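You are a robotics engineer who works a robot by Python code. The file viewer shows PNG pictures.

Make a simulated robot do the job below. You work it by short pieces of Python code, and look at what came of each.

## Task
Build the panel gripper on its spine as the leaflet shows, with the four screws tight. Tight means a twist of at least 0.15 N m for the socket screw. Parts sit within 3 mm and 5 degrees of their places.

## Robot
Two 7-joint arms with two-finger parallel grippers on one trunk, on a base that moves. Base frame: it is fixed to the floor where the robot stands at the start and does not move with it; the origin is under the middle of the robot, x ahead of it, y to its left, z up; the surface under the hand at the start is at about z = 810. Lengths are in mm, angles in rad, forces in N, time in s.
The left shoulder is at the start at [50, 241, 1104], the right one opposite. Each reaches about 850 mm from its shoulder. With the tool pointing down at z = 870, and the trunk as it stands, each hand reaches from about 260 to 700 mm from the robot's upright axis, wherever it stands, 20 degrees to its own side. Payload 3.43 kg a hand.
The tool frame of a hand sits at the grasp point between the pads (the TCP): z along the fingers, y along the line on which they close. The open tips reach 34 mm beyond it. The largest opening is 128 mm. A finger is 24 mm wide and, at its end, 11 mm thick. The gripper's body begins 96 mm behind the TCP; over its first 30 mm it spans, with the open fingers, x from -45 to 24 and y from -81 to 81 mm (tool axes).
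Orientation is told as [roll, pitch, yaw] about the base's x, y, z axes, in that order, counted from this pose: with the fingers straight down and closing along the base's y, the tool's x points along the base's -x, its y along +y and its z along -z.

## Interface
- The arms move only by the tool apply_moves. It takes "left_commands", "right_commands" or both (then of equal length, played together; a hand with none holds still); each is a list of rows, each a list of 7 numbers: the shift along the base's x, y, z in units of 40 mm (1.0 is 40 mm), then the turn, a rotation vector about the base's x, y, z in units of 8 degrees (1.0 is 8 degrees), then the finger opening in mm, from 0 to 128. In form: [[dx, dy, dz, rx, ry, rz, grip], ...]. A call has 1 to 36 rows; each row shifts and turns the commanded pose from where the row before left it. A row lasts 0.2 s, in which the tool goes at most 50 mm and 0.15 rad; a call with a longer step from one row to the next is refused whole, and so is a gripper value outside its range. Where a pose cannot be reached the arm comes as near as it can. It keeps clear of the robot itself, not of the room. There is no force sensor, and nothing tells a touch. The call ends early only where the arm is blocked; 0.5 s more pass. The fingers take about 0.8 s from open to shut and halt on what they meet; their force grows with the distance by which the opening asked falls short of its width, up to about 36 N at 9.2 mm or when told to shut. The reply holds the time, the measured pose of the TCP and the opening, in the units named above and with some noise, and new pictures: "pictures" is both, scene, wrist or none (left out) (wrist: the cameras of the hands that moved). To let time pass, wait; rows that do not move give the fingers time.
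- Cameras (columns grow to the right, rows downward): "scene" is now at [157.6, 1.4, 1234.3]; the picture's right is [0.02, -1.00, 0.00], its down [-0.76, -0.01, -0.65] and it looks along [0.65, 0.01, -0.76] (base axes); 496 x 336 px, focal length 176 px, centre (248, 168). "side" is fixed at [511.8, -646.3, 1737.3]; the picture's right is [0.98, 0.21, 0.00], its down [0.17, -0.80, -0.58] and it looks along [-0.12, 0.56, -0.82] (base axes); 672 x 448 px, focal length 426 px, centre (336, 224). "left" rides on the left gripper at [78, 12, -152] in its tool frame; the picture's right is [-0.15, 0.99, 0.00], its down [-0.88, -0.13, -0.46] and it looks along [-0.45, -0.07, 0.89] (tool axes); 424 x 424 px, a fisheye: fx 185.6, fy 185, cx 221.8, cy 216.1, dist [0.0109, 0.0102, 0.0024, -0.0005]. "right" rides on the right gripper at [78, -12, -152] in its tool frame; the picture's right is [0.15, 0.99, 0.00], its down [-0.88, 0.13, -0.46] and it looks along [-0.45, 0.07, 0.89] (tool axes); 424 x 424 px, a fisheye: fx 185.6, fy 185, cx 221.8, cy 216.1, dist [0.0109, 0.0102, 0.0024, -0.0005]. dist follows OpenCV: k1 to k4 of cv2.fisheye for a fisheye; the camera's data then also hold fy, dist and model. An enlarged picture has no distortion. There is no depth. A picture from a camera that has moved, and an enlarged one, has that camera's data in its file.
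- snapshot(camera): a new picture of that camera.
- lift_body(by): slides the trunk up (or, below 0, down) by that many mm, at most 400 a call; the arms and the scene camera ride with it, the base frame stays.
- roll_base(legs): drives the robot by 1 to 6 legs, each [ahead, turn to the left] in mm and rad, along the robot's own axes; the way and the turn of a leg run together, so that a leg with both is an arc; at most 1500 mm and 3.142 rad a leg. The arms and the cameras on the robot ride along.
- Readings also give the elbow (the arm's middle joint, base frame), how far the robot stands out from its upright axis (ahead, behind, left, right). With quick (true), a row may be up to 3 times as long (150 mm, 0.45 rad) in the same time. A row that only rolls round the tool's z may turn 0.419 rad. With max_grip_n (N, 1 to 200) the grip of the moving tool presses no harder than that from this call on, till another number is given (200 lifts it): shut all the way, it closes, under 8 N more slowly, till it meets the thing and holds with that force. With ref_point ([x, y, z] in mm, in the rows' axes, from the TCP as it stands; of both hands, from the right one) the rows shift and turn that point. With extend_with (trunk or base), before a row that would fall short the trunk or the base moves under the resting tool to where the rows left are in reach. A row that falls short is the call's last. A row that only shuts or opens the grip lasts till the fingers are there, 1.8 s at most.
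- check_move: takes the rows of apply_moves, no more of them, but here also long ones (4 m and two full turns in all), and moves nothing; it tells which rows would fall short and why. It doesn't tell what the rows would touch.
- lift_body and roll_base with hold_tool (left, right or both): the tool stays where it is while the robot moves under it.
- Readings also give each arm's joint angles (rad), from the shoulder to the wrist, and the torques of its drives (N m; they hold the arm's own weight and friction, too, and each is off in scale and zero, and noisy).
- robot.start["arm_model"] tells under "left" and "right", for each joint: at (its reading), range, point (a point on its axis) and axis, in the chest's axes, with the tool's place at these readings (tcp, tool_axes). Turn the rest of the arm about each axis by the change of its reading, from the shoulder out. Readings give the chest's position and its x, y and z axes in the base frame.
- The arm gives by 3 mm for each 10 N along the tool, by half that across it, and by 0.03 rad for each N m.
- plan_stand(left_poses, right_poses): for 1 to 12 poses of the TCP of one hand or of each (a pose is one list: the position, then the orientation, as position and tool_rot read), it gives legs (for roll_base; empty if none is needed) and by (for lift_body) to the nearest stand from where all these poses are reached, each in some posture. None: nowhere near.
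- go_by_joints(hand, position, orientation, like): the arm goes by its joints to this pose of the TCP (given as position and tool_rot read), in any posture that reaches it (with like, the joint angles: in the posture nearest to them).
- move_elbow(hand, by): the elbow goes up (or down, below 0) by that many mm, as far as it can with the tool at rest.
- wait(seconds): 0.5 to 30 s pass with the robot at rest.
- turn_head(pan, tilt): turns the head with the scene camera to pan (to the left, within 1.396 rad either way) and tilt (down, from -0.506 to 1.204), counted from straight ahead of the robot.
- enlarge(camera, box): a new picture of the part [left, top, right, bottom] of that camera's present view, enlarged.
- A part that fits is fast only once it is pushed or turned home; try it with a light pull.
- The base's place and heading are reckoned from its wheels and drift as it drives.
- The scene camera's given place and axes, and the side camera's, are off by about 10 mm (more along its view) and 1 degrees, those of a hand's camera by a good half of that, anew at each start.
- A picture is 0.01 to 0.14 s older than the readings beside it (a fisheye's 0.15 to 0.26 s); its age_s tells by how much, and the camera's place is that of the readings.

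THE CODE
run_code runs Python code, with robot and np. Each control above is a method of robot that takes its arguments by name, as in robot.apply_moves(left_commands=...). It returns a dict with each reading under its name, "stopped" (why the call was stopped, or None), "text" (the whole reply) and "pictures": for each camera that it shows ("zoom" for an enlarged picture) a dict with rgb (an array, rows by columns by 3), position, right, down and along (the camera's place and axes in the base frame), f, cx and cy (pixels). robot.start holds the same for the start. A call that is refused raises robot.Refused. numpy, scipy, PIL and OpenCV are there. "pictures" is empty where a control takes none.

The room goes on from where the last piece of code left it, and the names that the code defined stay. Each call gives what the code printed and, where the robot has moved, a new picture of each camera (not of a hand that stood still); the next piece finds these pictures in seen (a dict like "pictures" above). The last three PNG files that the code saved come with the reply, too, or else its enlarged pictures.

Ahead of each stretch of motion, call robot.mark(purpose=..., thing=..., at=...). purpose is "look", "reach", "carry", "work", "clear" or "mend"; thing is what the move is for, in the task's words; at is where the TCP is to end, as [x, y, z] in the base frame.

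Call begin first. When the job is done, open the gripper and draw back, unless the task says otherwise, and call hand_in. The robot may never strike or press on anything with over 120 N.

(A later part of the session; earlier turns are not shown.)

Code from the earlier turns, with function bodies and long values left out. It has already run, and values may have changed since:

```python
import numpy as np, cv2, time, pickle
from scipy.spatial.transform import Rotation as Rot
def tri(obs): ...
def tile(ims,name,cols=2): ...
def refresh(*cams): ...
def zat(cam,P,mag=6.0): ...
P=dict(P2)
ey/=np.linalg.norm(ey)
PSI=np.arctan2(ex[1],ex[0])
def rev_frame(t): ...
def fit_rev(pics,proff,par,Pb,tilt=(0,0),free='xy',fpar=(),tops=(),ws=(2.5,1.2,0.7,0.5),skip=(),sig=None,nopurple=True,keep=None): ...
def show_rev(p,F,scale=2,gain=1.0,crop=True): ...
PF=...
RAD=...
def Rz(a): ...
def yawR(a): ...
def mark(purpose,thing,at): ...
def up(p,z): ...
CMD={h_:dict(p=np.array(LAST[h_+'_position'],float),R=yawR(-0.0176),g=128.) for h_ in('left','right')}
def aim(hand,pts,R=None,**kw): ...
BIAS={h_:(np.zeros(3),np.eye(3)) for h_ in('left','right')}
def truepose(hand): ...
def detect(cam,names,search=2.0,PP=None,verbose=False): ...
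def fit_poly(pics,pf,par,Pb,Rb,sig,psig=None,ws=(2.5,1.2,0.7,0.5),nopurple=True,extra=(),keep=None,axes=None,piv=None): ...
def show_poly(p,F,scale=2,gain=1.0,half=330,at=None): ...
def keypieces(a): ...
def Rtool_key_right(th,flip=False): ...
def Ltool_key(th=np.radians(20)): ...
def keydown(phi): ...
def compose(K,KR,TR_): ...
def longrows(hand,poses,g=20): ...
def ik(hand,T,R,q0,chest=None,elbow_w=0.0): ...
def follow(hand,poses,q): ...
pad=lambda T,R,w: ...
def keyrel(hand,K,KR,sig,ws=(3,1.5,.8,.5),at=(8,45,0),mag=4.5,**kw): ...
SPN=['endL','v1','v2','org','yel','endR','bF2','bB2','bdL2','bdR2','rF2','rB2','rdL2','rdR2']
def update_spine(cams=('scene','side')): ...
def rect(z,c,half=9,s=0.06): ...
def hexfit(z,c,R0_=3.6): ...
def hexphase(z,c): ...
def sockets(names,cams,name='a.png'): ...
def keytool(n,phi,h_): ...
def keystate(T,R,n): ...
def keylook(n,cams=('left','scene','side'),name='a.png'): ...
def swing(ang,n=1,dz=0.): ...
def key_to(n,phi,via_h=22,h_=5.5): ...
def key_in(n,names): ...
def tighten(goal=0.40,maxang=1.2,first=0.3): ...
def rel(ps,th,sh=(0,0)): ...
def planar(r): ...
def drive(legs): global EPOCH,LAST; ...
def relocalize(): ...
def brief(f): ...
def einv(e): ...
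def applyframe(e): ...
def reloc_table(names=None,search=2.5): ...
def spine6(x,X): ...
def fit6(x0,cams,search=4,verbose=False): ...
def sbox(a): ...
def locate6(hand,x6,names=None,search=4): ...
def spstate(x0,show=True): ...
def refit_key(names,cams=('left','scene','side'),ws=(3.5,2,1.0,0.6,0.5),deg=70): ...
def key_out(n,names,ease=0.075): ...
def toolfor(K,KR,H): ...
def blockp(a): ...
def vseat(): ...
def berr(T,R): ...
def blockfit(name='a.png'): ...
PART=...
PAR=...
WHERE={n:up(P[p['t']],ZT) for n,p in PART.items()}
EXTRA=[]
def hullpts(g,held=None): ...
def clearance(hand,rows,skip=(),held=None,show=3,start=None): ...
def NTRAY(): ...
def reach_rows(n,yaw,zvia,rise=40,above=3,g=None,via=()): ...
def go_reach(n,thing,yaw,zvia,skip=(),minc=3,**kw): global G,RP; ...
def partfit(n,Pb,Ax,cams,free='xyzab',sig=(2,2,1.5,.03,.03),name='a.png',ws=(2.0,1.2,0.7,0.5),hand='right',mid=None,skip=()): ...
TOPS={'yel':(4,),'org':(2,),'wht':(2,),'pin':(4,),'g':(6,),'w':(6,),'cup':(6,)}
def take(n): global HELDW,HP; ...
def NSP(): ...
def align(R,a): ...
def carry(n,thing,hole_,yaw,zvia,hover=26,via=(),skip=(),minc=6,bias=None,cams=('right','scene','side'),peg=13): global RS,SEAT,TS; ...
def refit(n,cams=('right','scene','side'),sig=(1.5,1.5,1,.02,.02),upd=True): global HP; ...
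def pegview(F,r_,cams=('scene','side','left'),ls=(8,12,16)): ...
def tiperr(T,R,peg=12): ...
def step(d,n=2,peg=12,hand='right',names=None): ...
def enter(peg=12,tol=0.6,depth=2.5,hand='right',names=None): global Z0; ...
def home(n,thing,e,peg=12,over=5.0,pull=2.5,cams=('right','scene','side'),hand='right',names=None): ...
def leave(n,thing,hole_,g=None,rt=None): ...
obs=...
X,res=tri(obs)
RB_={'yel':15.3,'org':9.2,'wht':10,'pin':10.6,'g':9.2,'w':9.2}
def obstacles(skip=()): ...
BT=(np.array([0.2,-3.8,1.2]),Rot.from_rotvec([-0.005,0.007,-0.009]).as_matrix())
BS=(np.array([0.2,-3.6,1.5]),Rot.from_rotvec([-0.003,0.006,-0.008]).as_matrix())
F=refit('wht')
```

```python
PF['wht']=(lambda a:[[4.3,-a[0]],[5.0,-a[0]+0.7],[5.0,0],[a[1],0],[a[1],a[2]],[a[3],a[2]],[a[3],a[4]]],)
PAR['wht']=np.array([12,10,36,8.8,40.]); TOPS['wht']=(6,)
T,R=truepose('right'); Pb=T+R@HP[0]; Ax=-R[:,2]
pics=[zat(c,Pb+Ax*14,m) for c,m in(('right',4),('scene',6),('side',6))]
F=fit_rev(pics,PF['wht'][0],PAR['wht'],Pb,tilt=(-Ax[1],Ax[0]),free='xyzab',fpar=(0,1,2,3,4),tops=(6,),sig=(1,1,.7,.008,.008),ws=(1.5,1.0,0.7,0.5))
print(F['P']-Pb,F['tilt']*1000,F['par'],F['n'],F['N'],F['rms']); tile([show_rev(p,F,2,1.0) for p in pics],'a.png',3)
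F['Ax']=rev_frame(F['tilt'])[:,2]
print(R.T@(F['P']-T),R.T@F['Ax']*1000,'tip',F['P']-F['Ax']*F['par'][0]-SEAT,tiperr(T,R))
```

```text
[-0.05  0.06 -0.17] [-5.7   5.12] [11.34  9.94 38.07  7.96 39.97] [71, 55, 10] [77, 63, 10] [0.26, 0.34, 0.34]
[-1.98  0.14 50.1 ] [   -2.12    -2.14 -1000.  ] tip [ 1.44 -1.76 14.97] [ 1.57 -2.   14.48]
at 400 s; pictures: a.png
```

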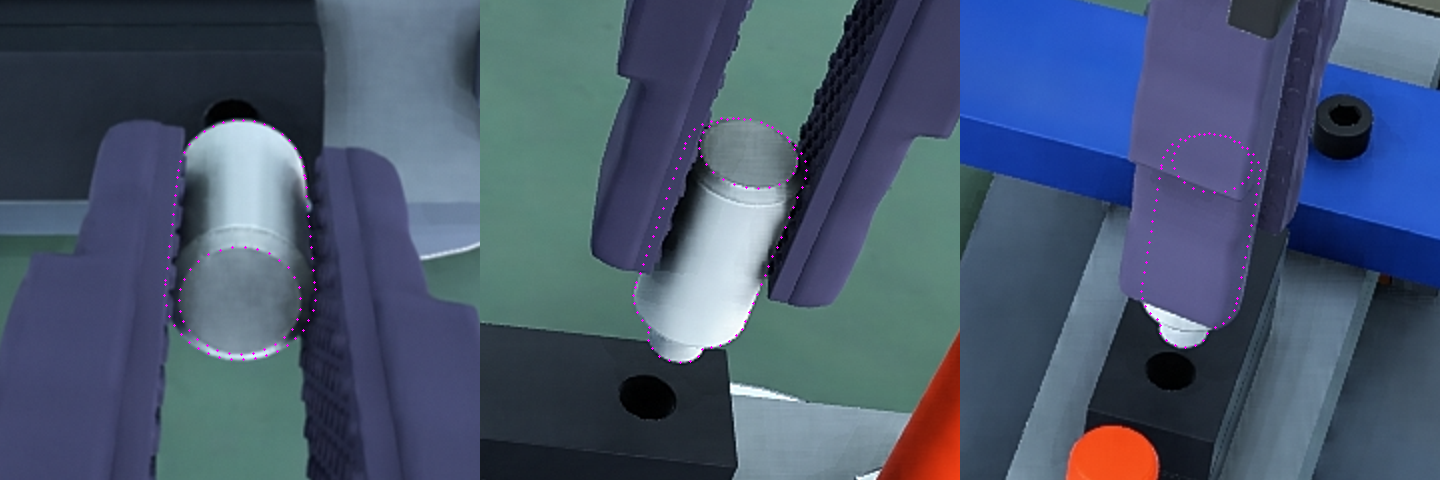

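```python
HP=(R.T@(F['P']-T),R.T@F['Ax']); PAR['wht']=F['par']
def enter(peg=12,tol=0.6,depth=2.5,hand='right',names=None,typ=None,w=0.45):
    global Z0
    e=tiperr(*truepose(hand),peg); kw=dict(peg=peg,hand=hand,names=names)
    db=w*(BIAS[hand][0]-(BS[0] if typ is None else typ))
    e=step(np.r_[-e[:2]+db[:2],2.8-e[2]+db[2]],3,**kw)
    for k in range(2):
        if np.hypot(*e[:2])<tol: break
        e=step(np.r_[-0.75*e[:2],np.clip(0.8-e[2],-1.5,-0.3)],1,**kw)
    Z0=BIAS[hand][0][2]
    e=step(np.r_[-0.6*e[:2],-depth-e[2]],2,**kw); print('press',BIAS[hand][0][2]-Z0); return e
e=enter(peg=11.6,tol=0.7)
```

```text
moved [ -0.94   1.08 -12.03] -> tip [0.41 0.57 2.99] bias [ 1.25 -3.82  1.55] tq [13.98, -0.36, 4.27, -2.33]
moved [-0.25 -0.34 -5.49] -> tip [ 0.25  0.28 -1.58] bias [ 1.29 -3.57  2.47] tq [13.55, -1.55, 4.79, -2.52]
press 0.9241535219729258
at 402 s; pictures: scene, right, side, 2008_zoom.png, 2009_zoom.png, 2010_zoom.png
```

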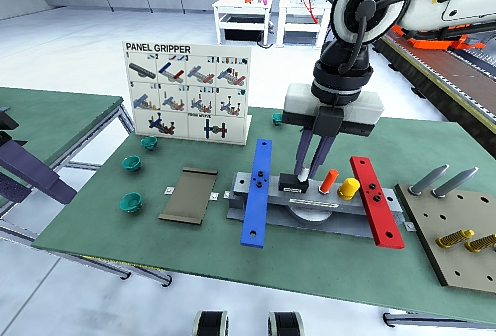

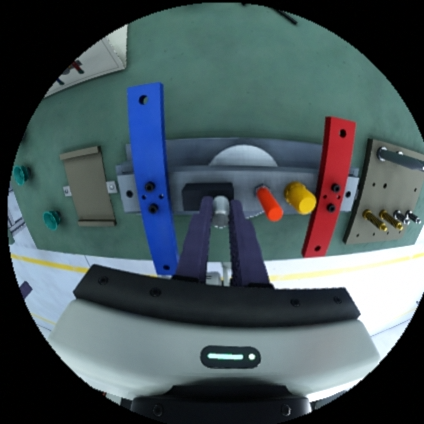

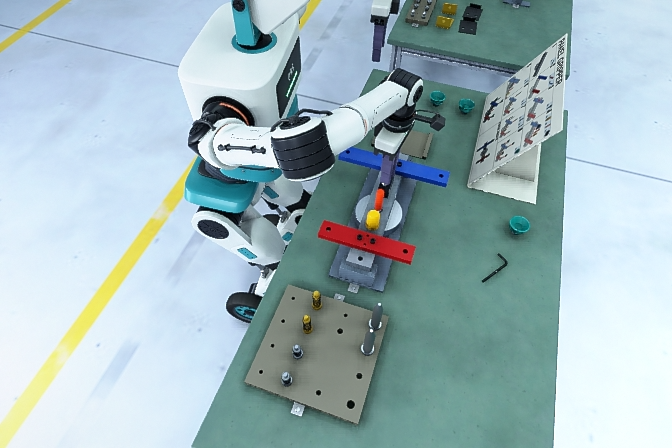

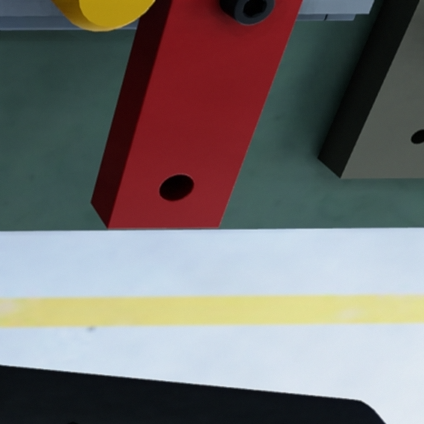

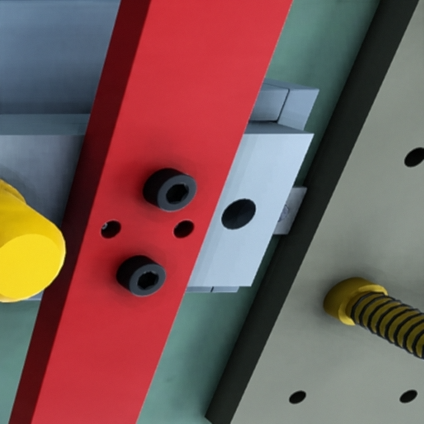

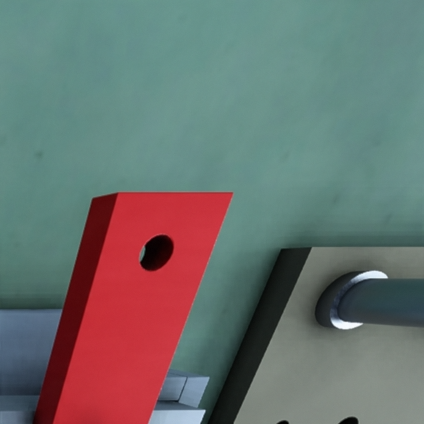

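```python
PEGSEG={'wht':(0,1)}
def home(n,thing,e,peg=12,over=5.0,pull=2.5,cams=('right','scene','side'),hand='right',names=None):
    mark('work',thing,TS); zf=min(BIAS[hand][0][2],Z0+0.8); sk=PEGSEG.get(PART[n]['k'],())
    e=step([0,0,-(peg+e[2])-over],4,peg,hand,names); pr=BIAS[hand][0][2]-zf
    T,R=truepose(hand); F=partfit(n,T+R@HP[0],R@HP[1],cams,sig=(1.5,1.5,2.5,.02,.02),hand=hand,skip=sk)
    print('PRESSED',round(pr,1),'mm; base',F['P']-SEAT,'tilt',F['Ax'][:2]*1000,F['n'],F['N'])
    if F['P'][2]-SEAT[2]>0.7: print('NOT DOWN'); return F
    e2=step([0,0,pr+pull],2,peg,hand,names); T,R=truepose(hand)
    F2=partfit(n,F['P']+[0,0,e2[2]-e[2]],F['Ax'],cams,sig=(1.5,1.5,2.5,.02,.02),hand=hand,skip=sk)
    print('PULLED',round(BIAS[hand][0][2]-zf,1),'mm; hand rose',round(e2[2]-e[2],2),'base',F2['P']-SEAT,'tilt',F2['Ax'][:2]*1000,F2['n'],F2['N']); return F2
F=home('wht','white silencer',e,peg=11.6)
```

```text
moved [  0.     0.   -15.02] -> tip [  0.13  -0.14 -11.5 ] bias [ 0.8  -4.1   7.59] tq [8.55, -2.51, 2.76, -0.89]
PRESSED 5.2 mm; base [ 0.13 -0.02  0.23] tilt [1.06 5.72] [61, 38, 2] [68, 47, 2]
moved [0.   0.   7.74] -> tip [  0.1   -0.15 -11.48] bias [ 0.9  -4.14 -0.14] tq [14.04, -1.61, 5.29, -2.5]
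PULLED -2.5 mm; hand rose 0.02 base [ 0.08 -0.03  0.2 ] tilt [2.82 6.27] [57, 40, 2] [68, 49, 2]
at 404 s; pictures: scene, right, side, a.png
```

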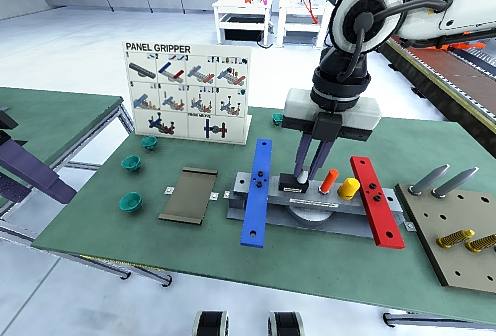

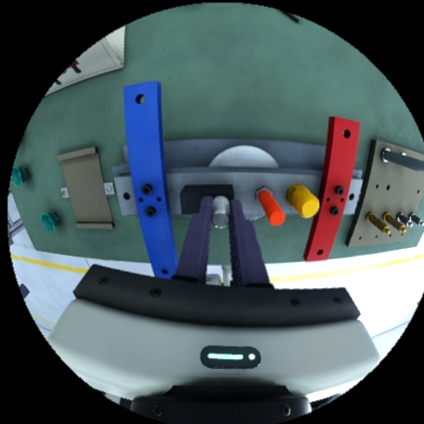

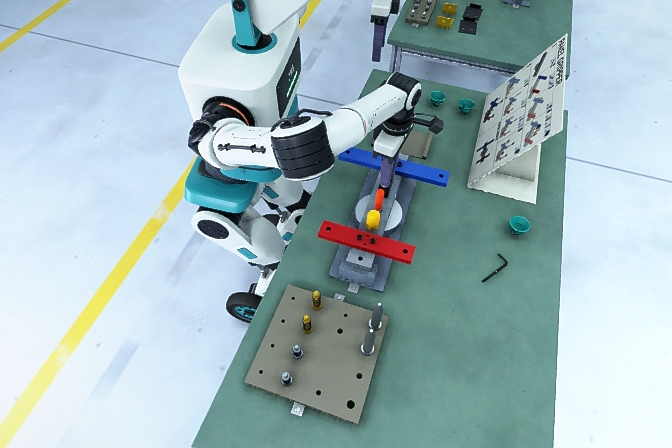

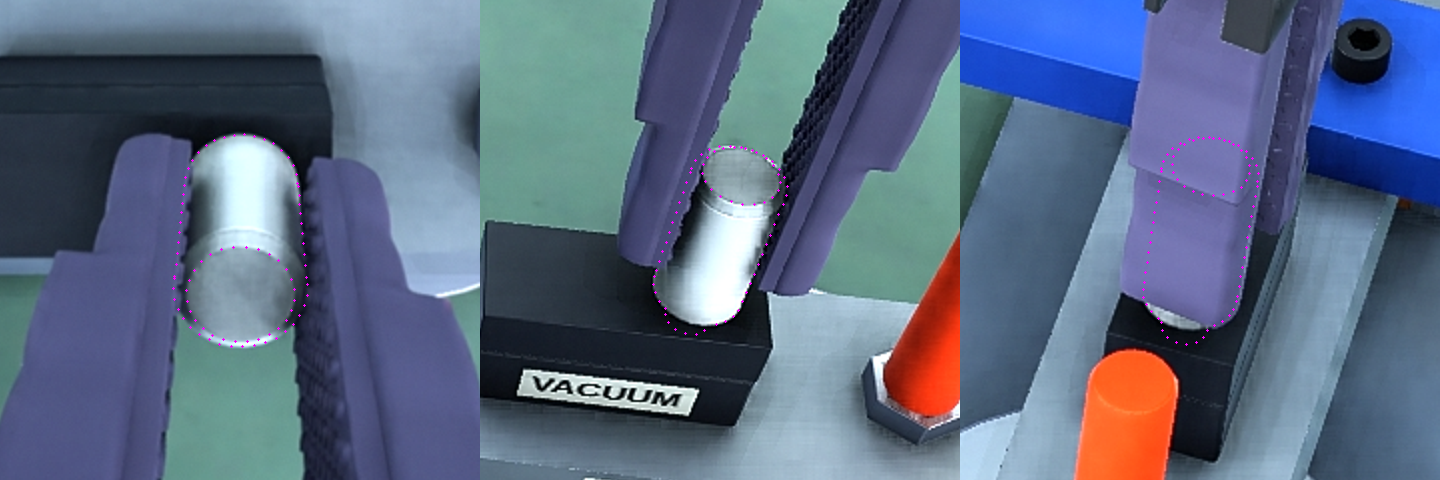

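```python
leave('wht','white silencer','vacS',g=38,rt=5.5)
go_reach('pin1','guide pin',160,1022,rise=22)
```

```text
t=405.0 right at [501.   83.3 960.4] rot [0.004, -0.003, 2.882] err [ 0.18 -3.77  0.35] mrad [-5.  7. -6.] w=38.1 chestz=1103.4 
rows 14 clearance [('wht', (8.5, 1)), ('pin2', (12.5, 13)), ('org', (14.4, 0))]
t=408.2 right at [ 537.4 -254.8  938.6] rot [-0.001, -0.002, 2.795] err [ 2.34 -4.05  1.4 ] mrad [-3.  9. -7.] w=39.4 chestz=1105.5 
[2.243, 1.223, -2.21, 1.604, -1.356, 1.571, 0.672]
pnp ('right', 408.2) 13 [-0.84  1.27 -0.47 -0.77  1.94 -1.98] sd [0.04 0.04 0.06] rms px 0.3
true [ 536.46 -253.25  938.67] [  0.05  -0.14 160.02] bias [ 1.4  -2.5   1.47] [-4.9  9.6 -8.6]
off [  0.68  -1.63 -30.27]
at 408 s; pictures: scene, right, side, 2048_zoom.png, 2049_zoom.png, 2050_zoom.png
```

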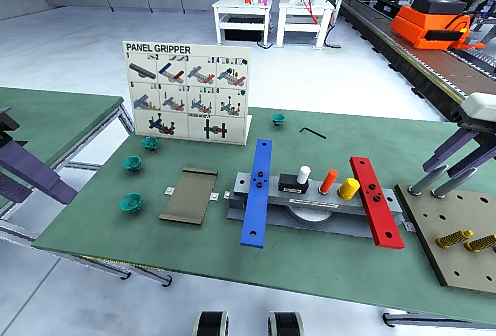

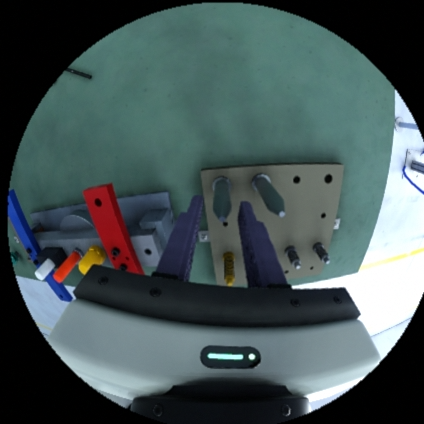

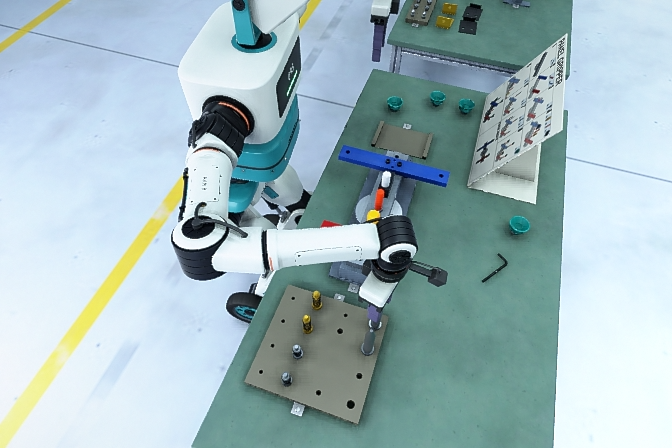

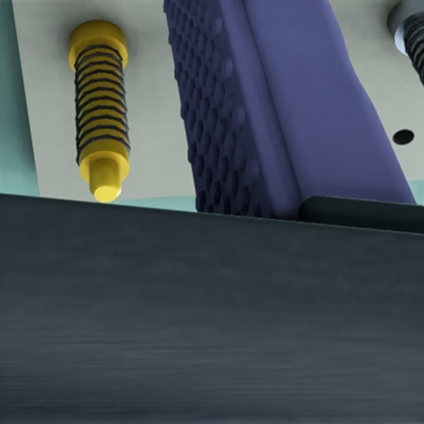

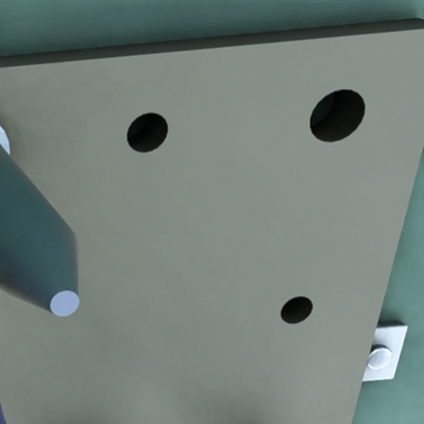

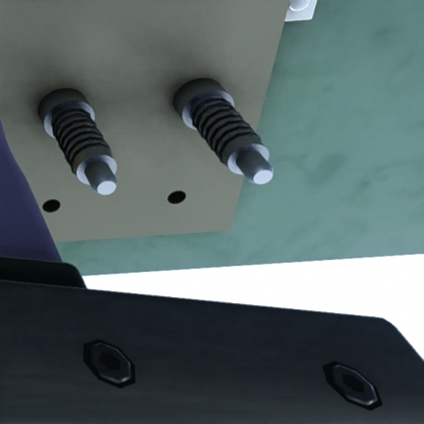

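```python
take('pin1')
BS=(np.array([0.8,-3.6,1.5]),Rot.from_rotvec([-0.003,0.007,-0.007]).as_matrix())
carry('pin1','guide pin','endL',168,1042,peg=17,hover=29,via=[np.array([556,70,1042.])])
F=refit('pin1'); pegview(F,5.9)
```

```text
t=410.0 right at [ 534.4 -255.3  907.5] rot [-0.001, -0.002, 2.795] err [ 0.54 -3.25  0.57] mrad [-3. 11. -6.] w=20.2 chestz=1105.4 
pnp ('right', 410.0) 8 [-0.82  0.36  0.17 -0.03  0.37 -0.15] sd [0.05 0.05 0.06] rms px 0.19
true [ 534.95 -254.96  908.78] [ -0.02  -0.12 160.07] bias [ 1.09 -2.91  1.85] [-3.9 11.5 -7.4]
in hand [ 0.32  0.21 92.38] [   -2.18    -0.27 -1000.  ] [-0.26 -0.62  0.  ] [56] [84] [0.8]
rows 20 clearance [('blue', (8.4, 19)), ('pin2', (17.4, 1)), ('sLb', (20.8, 17))]
t=414.5 right at [517.6 219.3 997.1] rot [-0.002, 0.001, 2.929] err [ 2.39 -4.56  1.65] mrad [ -2.   4. -10.] w=20.0 chestz=1105.3 
[2.114, 0.122, -1.848, 1.482, -1.012, 1.442, 1.475] [17.3, 2.37, 4.9, -3.06, -0.05, -0.01, -0.01]
pnp ('right', 414.5) 7 [-0.16  0.21  0.35 -0.84  1.5  -2.61] sd [0.19 0.09 0.22] rms px 0.14
true [517.17 219.15 997.31] [ -0.04   0.07 167.65] bias [ 1.97 -4.71  1.86] [ -3.3   3.7 -13. ]
slip [-0.59 -0.45  0.71] [0.42 3.69 0.  ] [41, 71, 53] [70, 79, 59] [0.93, 0.37, 0.37]
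in hand [-0.27 -0.24 93.08] base err [ 0.99 -0.58 28.66] tilt [-3.72 -3.33]
pnp ('right', 414.5) 7 [-0.22  0.25  0.28 -1.17  1.06 -2.53] sd [0.19 0.09 0.22] rms px 0.11
true [517.11 219.19 997.25] [ -0.02   0.1  167.66] bias [ 1.91 -4.67  1.8 ] [ -3.6   3.2 -13. ]
slip [ 0.01  0.01 -0.06] [ 0.52  0.08 -0.  ] [42, 75, 55] [70, 82, 59] [1.0, 0.39, 0.29]
in hand [-0.25 -0.23 93.03] base err [ 0.98 -0.59 28.65] tilt [-3.66 -3.19]
at 415 s; pictures: scene, right, side, a.png, b.png
```

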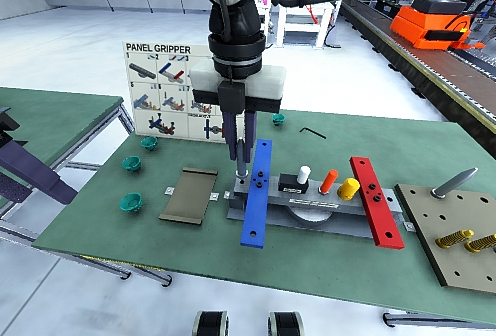

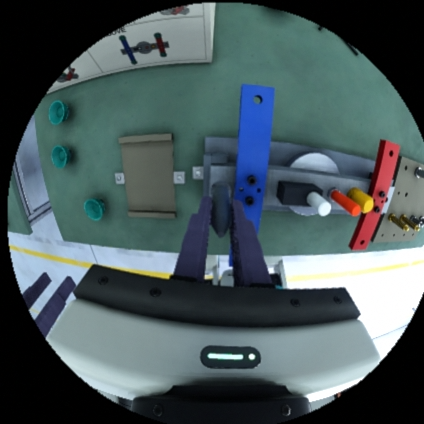

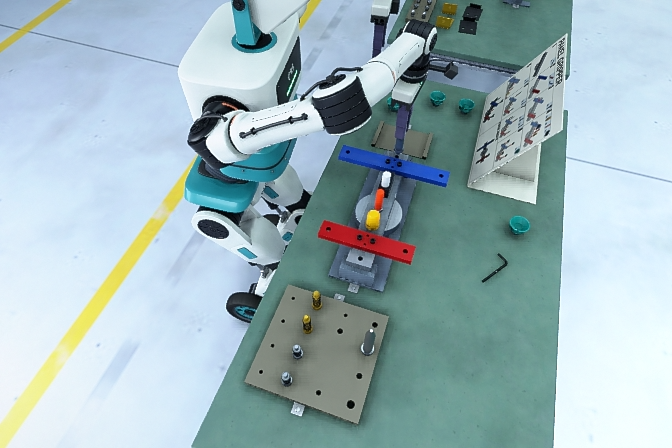

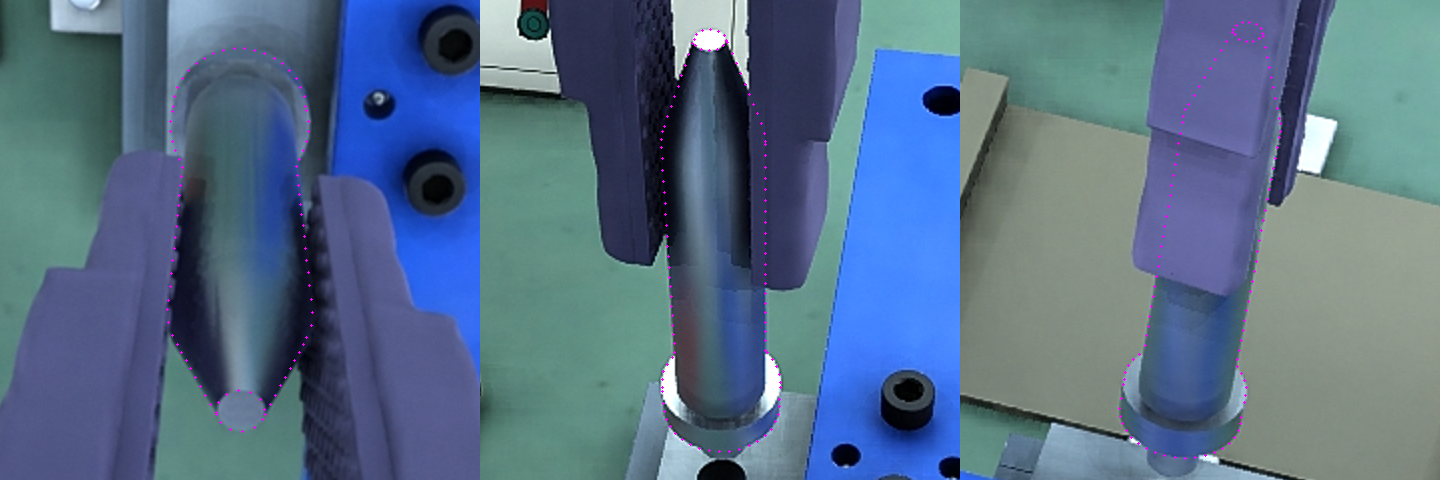

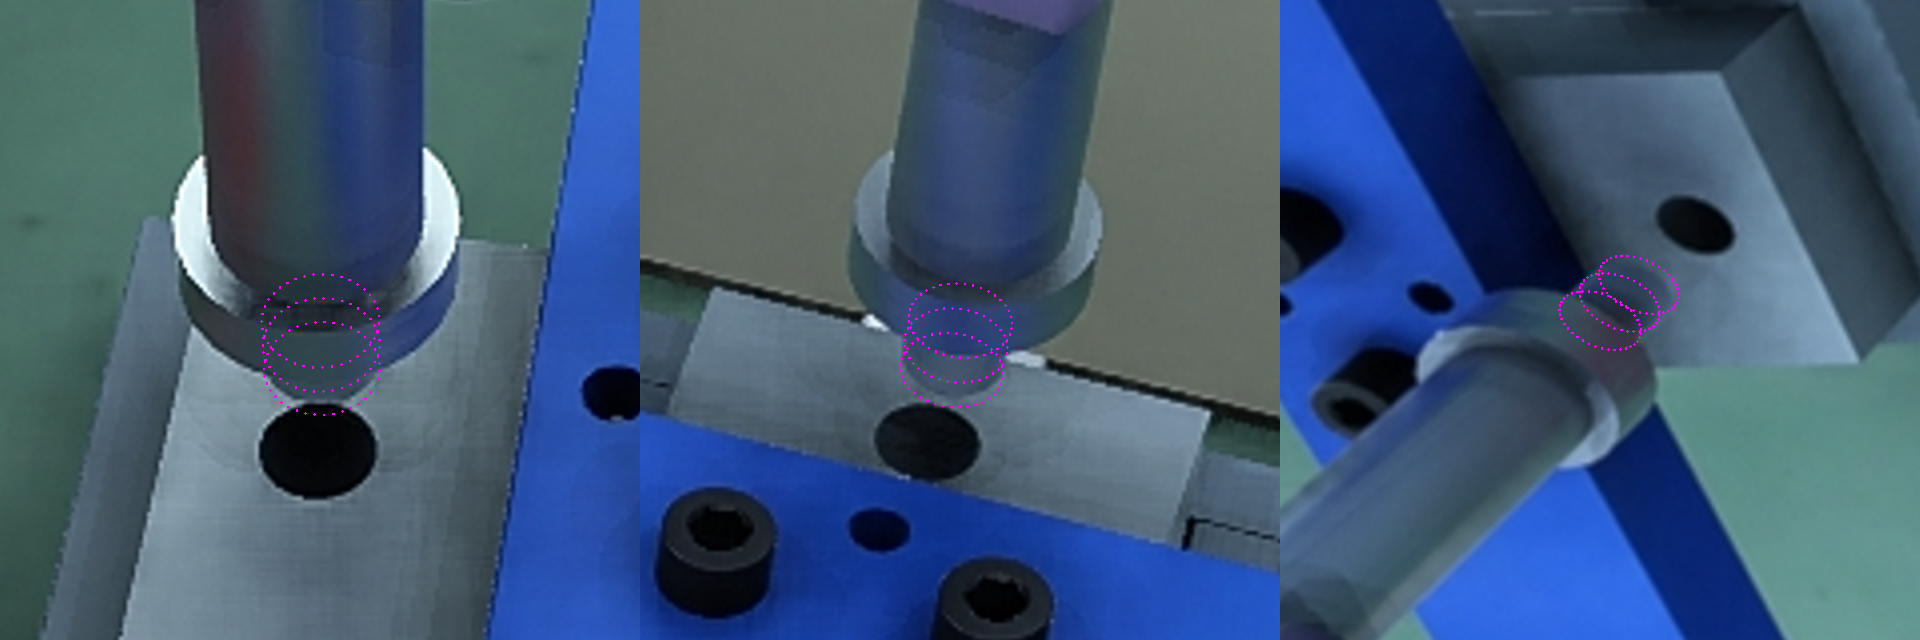

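```python
e=enter(peg=15.6,tol=0.65,depth=3.3)
```

```text
moved [ -0.54   0.05 -10.11] -> tip [-0.26 -0.21  2.9 ] bias [ 1.16 -4.5   1.77] tq [16.87, 1.88, 4.96, -3.06]
moved [ 0.16  0.13 -6.2 ] -> tip [-0.48 -0.02 -2.72] bias [ 0.7  -4.5   2.35] tq [16.99, 1.24, 4.81, -3.28]
press 0.5810757206746757
at 417 s; pictures: scene, right, side, 2106_zoom.png, 2107_zoom.png, 2108_zoom.png
```

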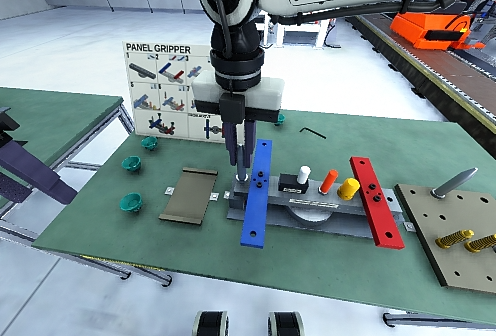

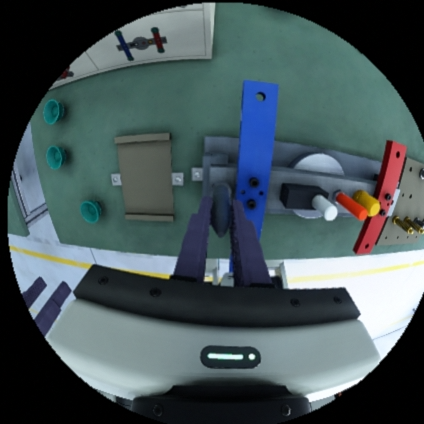

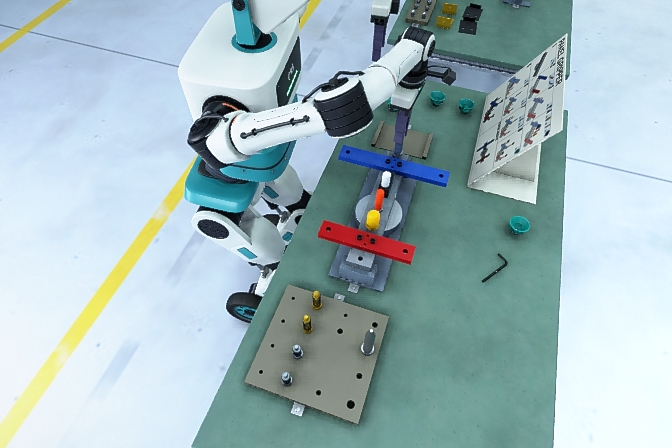

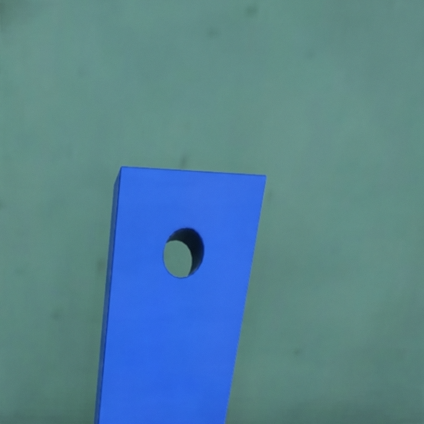

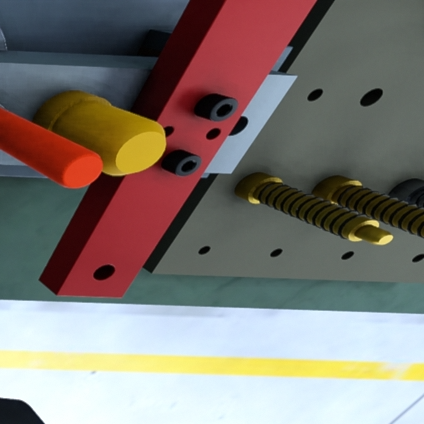

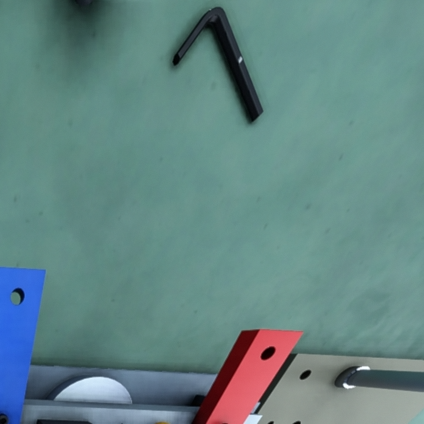

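```python
F=home('pin1','guide pin',e,peg=15.6)
```

```text
moved [  0.     0.   -17.88] -> tip [ -0.62   0.44 -15.83] bias [ 0.93 -4.01  7.12] tq [11.16, 0.32, 2.16, -1.89]
PRESSED 4.8 mm; base [-0.17  0.16 -0.17] tilt [-3.1  -1.75] [52, 75, 42] [77, 84, 56]
moved [0.   0.   7.27] -> tip [ -0.6    0.45 -16.27] bias [ 1.23 -3.89 -0.6 ] tq [19.04, 2.98, 5.76, -4.5]
PULLED -2.9 mm; hand rose -0.44 base [-0.11  0.1  -0.26] tilt [ 1.18 -0.74] [57, 70, 43] [75, 81, 49]
at 419 s; pictures: scene, right, side, a.png
```

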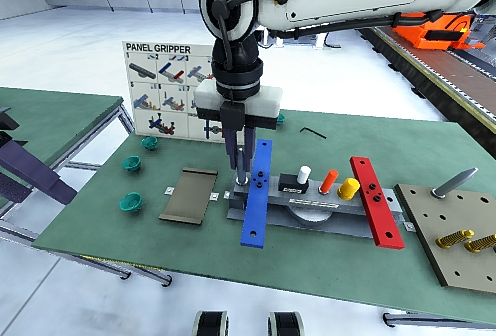

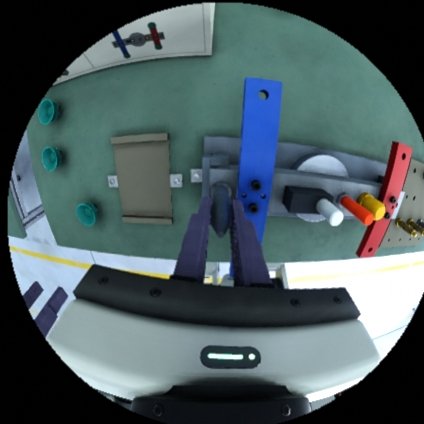

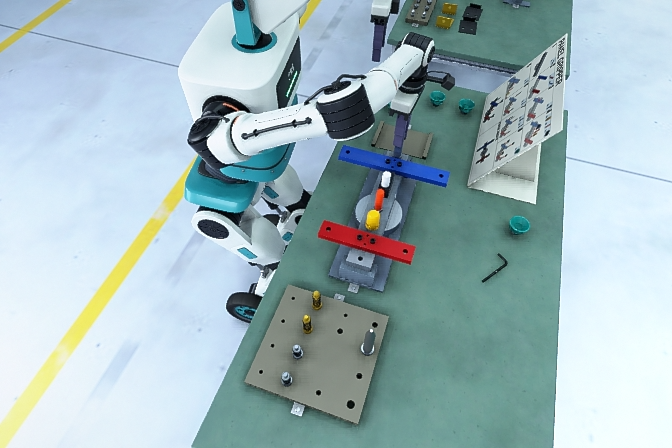

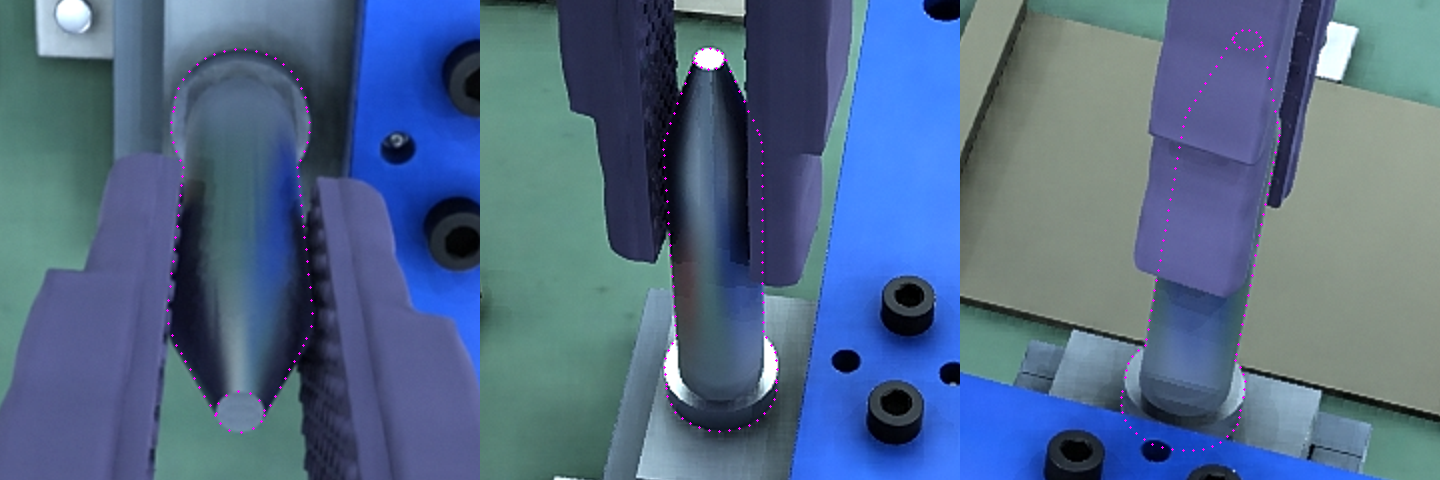

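```python
def reach_rows(n,yaw,zvia,rise=40,above=3,g=None,via=(),z2=None,b2=45):
    p=PART[n]; R=yawR(np.radians(yaw)); G=WHERE[n]+[0,0,p['h']]; H_=WHERE[n]+[0,0,p['top']+34+above]
    H_[2]=min(H_[2],G[2]+30); c=CMD['right']; b=BIAS['right'][0]
    rows=aim('right',[up(c['p']+b,zvia),*via,up(G,zvia if z2 is None else z2),H_],R=R,grip=p['w']+18 if g is None else g,v=44,blend=[rise]+[60]*len(via)+[b2],rot=(0.15,0.8),gspan=(0.2,1))
    return rows,G,R
leave('pin1','guide pin','endL',g=39,rt=6.5)
BT=(np.array([0.9,-3.3,1.5]),Rot.from_rotvec([-0.005,0.009,-0.009]).as_matrix()); BIAS['right']=BT
go_reach('pin2','guide pin',155,1056,rise=22,z2=1015)
```

```text
t=419.6 right at [516.3 219.9 969.8] rot [0.001, -0.005, 2.929] err [ 1.48 -4.14  1.28] mrad [ -4.  10. -10.] w=39.0 chestz=1105.6 
rows 19 clearance [('pin1', (8.2, 1)), ('sLb', (38.6, 0)), ('sLf', (38.6, 0))]
t=423.9 right at [ 530.1 -315.3  937.1] rot [-0.001, 0.001, 2.706] err [ 2.84 -4.49  0.2 ] mrad [-5.  8. -8.] w=39.0 chestz=1105.2 
[2.168, 1.312, -2.101, 1.48, -1.431, 1.63, 0.583]
pnp ('right', 423.9) 10 [-0.71  0.32  0.51 -0.13  1.02 -1.13] sd [0.06 0.05 0.07] rms px 0.33
true [ 529.63 -315.23  937.07] [ -0.13   0.16 155.06] bias [ 2.38 -4.42  0.17] [-4.1  5.5 -8. ]
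off [  1.81   0.39 -28.67]
at 424 s; pictures: scene, right, side, 2142_zoom.png, 2143_zoom.png, 2144_zoom.png
```

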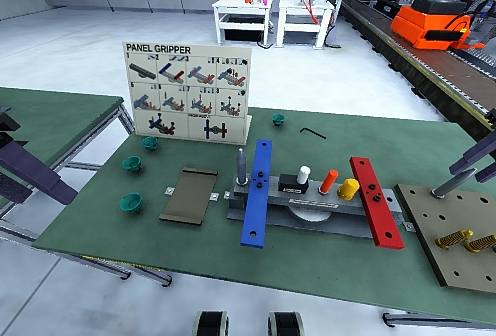

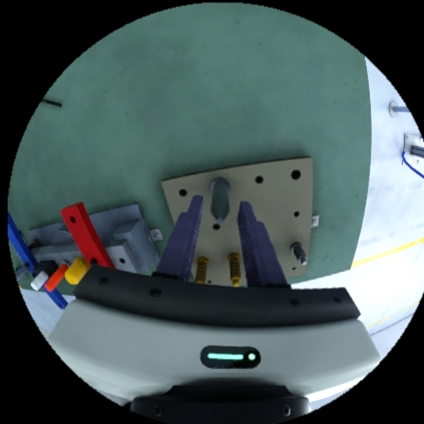

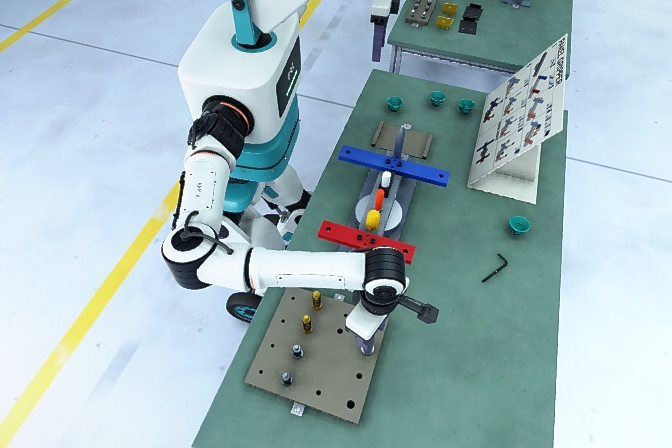

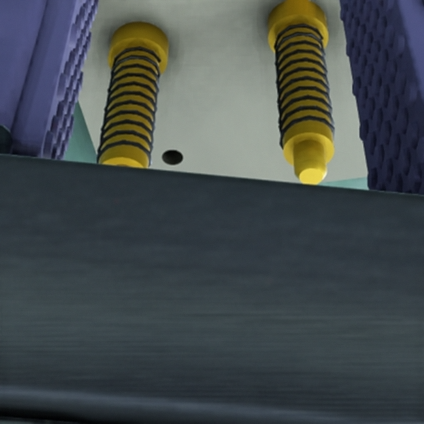

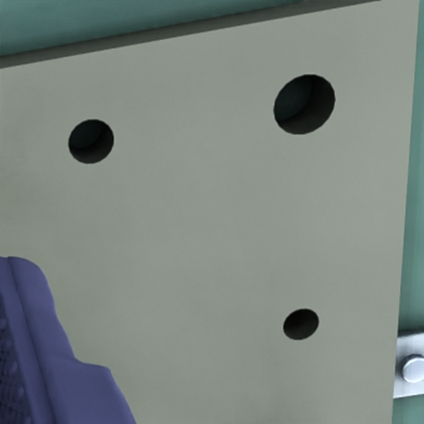

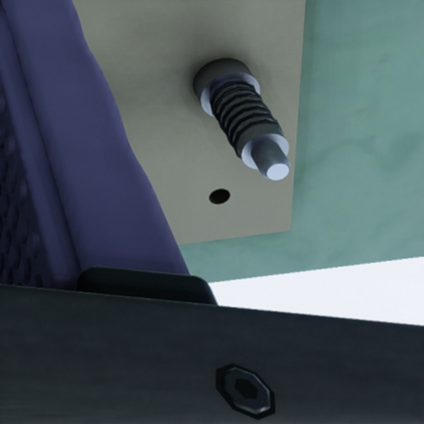

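```python
update_spine(); WHERE['pin1']=P['endL'].copy()
take('pin2')
BS=(np.array([0.3,-4.3,1.4]),Rot.from_rotvec([-0.003,0.007,-0.009]).as_matrix())
carry('pin2','guide pin','endR',142,1034,peg=16,hover=28)
F=refit('pin2'); pegview(F,5.9,cams=('scene','side'))
```

```text
spine shift [0.14 0.03 0.55] 17 rms 0.16
t=425.7 right at [ 526.5 -315.3  909. ] rot [0.001, -0.007, 2.707] err [ 0.72 -5.6   0.77] mrad [-2. 12. -6.] w=20.0 chestz=1105.2 
pnp ('right', 425.7) 7 [-1.94  0.18  1.15 -0.02  0.52 -1.09] sd [0.09 0.1  0.08] rms px 0.14
true [ 527.01 -313.78  909.17] [  0.06  -0.35 154.99] bias [ 1.23 -4.08  0.94] [-2.4 11.4 -8.2]
in hand [ 1.96  0.02 92.76] [  -6.11    1.01 -999.98] [ 0.07 -0.35  0.  ] [61] [78] [0.61]
rows 13 clearance [('red', (5.4, 12)), ('sRf', (24.1, 11)), ('sRb', (25.0, 11))]
Traceback (most recent call last):
  File "code174", line 4, in <module>
    carry('pin2','guide pin','endR',142,1034,peg=16,hover=28)
    ~~~~~^^^^^^^^^^^^^^^^^^^^^^^^^^^^^^^^^^^^^^^^^^^^^^^^^^^^
  File "code156", line 12, in carry
    if clearance('right',lift+rr,skip=tuple(skip)+(n,),held=(HP[0][2]+peg,PART[n]['r']))<minc: BIAS['right']=bsv; raise RuntimeError('too close')
                                                                                                                  ^^^^^^^^^^^^^^^^^^^^^^^^^^^^^^^
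RuntimeError: too close
at 426 s; pictures: scene, right, side, a.png
```

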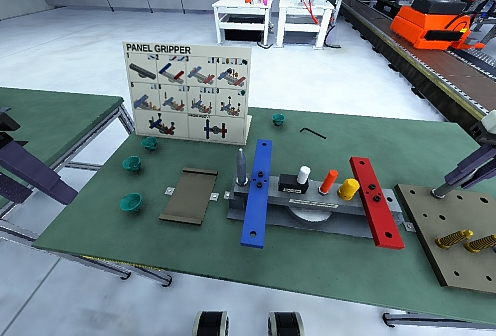

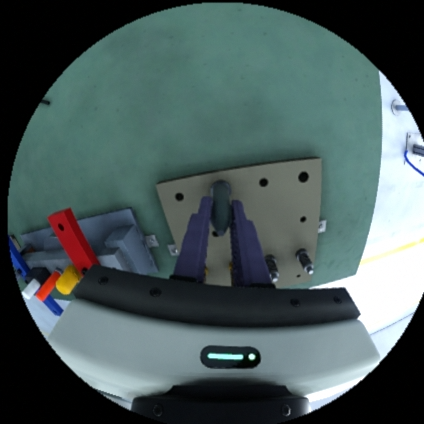

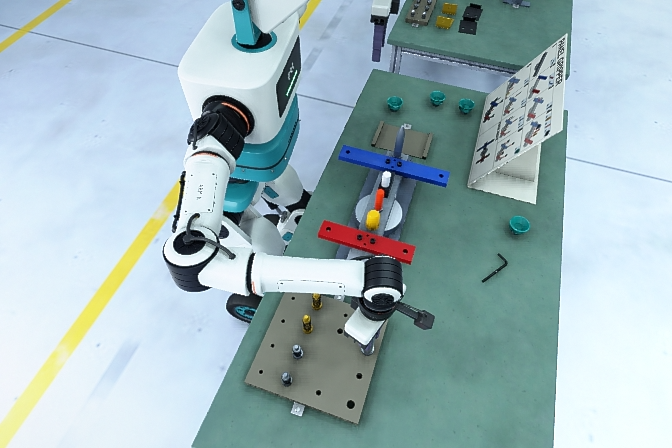

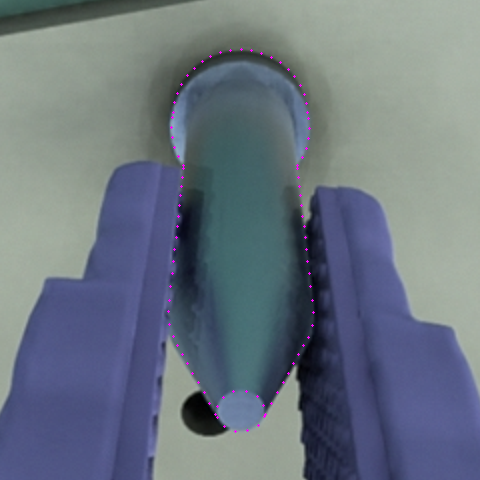

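```python
carry('pin2','guide pin','endR',142,1034,peg=16,hover=28,minc=4)
F=refit('pin2'); pegview(F,5.9,cams=('scene','side'))
```

```text
rows 13 clearance [('red', (5.4, 12)), ('sRf', (24.1, 11)), ('sRb', (25.0, 11))]
t=428.8 right at [ 475.  -124.5  994.7] rot [0.002, -0.013, 2.48] err [ 1.45 -4.5  -0.24] mrad [ 0. 13. -7.] w=20.1 chestz=1104.2 
[2.311, 1.162, -2.021, 1.977, -1.211, 1.684, 1.447] [11.98, -5.81, 5.19, -2.08, -0.01, -0.01, 0.02]
pnp ('right', 428.8) 7 [-0.86 -0.91  1.74 -0.61  0.89 -0.03] sd [0.13 0.08 0.19] rms px 0.13
true [ 475.31 -123.29  996.01] [  0.1   -0.52 142.09] bias [ 1.76 -3.29  1.07] [-1.7  9.8 -7.5]
slip [-0.07 -0.3   0.88] [ 1.21  0.34 -0.01] [36, 95, 49] [50, 109, 57] [0.84, 0.37, 0.37]
in hand [ 1.89 -0.28 93.64] base err [ 1.32  1.41 26.79] tilt [ 3.6  -2.31]
pnp ('right', 428.8) 7 [-0.88 -0.91  1.9  -1.17  0.47 -0.03] sd [0.14 0.08 0.2 ] rms px 0.17
true [ 475.28 -123.3   996.17] [  0.11  -0.49 142.08] bias [ 1.74 -3.29  1.24] [-2.3  9.4 -7.5]
slip [-0.02 -0.02  0.17] [ 0.42 -0.08 -0.  ] [32, 92, 51] [47, 106, 57] [0.98, 0.38, 0.34]
in hand [ 1.87 -0.29 93.81] base err [ 1.33  1.38 26.78] tilt [ 3.55 -1.95]
at 429 s; pictures: scene, right, side, a.png, b.png
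```

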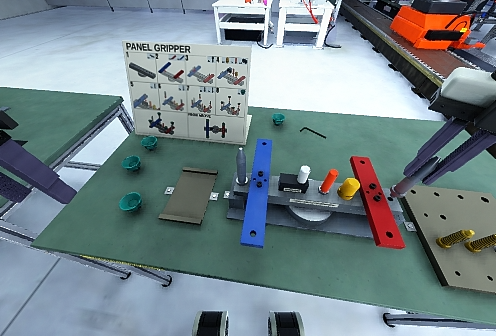

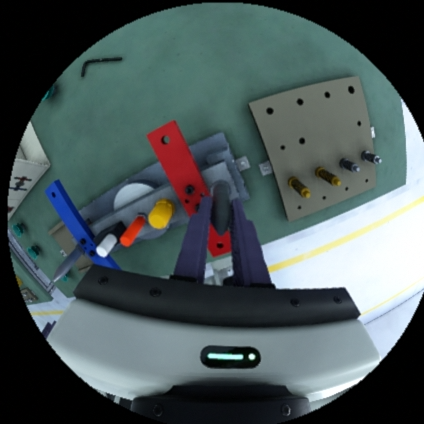

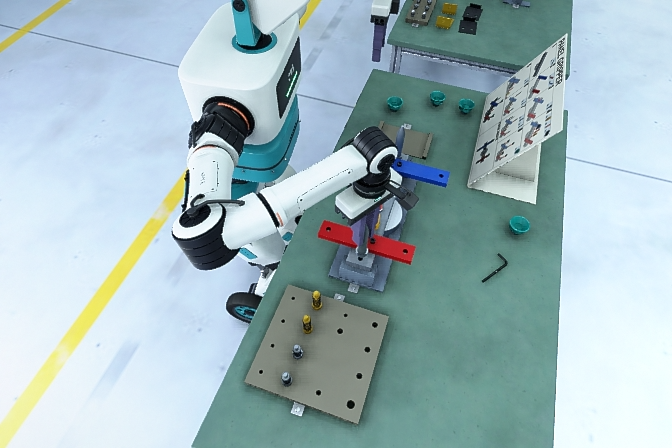

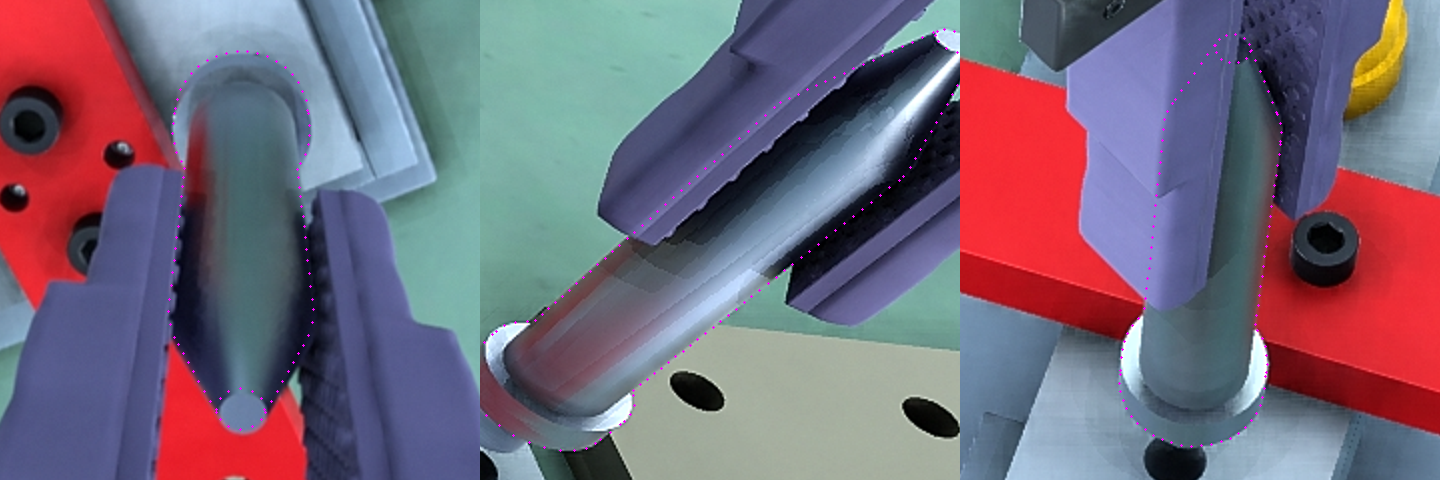

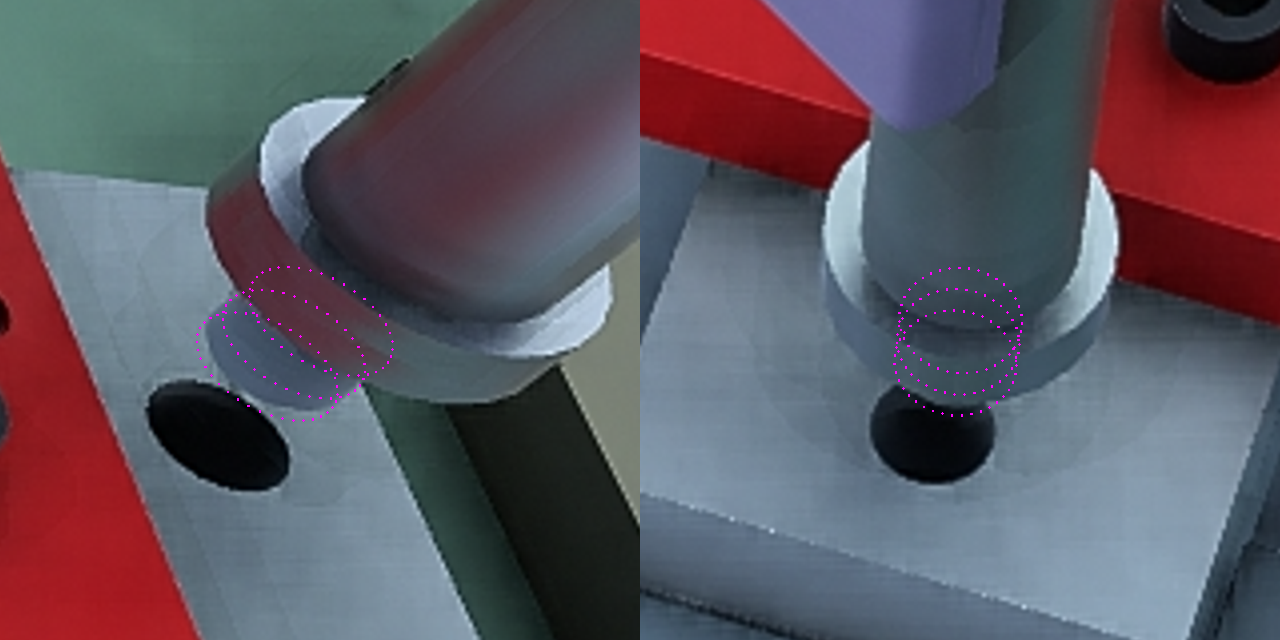

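```python
e=enter(peg=15.6,tol=0.65,depth=3.3)
if e[2]<-2 and np.hypot(*e[:2])<0.8: F=home('pin2','guide pin',e,peg=15.6)
```

```text
moved [-0.63 -0.96 -8.46] -> tip [0.5  0.03 2.54] bias [ 1.43 -3.62  1.04] tq [11.08, -4.94, 5.35, -1.79]
moved [-0.3  -0.02 -5.84] -> tip [ 0.1   0.05 -3.86] bias [ 1.28 -3.5   0.48] tq [11.82, -5.7, 5.43, -2.0]
press -0.5621116929244181
moved [  0.     0.   -16.74] -> tip [  0.27   0.2  -13.3 ] bias [ 1.44 -3.06  7.78] tq [6.76, -4.28, 2.91, -1.24]
PRESSED 7.3 mm; base [ 0.31 -0.35  1.61] tilt [-0.09 10.38] [23, 75, 45] [54, 89, 55]
NOT DOWN
at 432 s; pictures: scene, right, side, a.png
```

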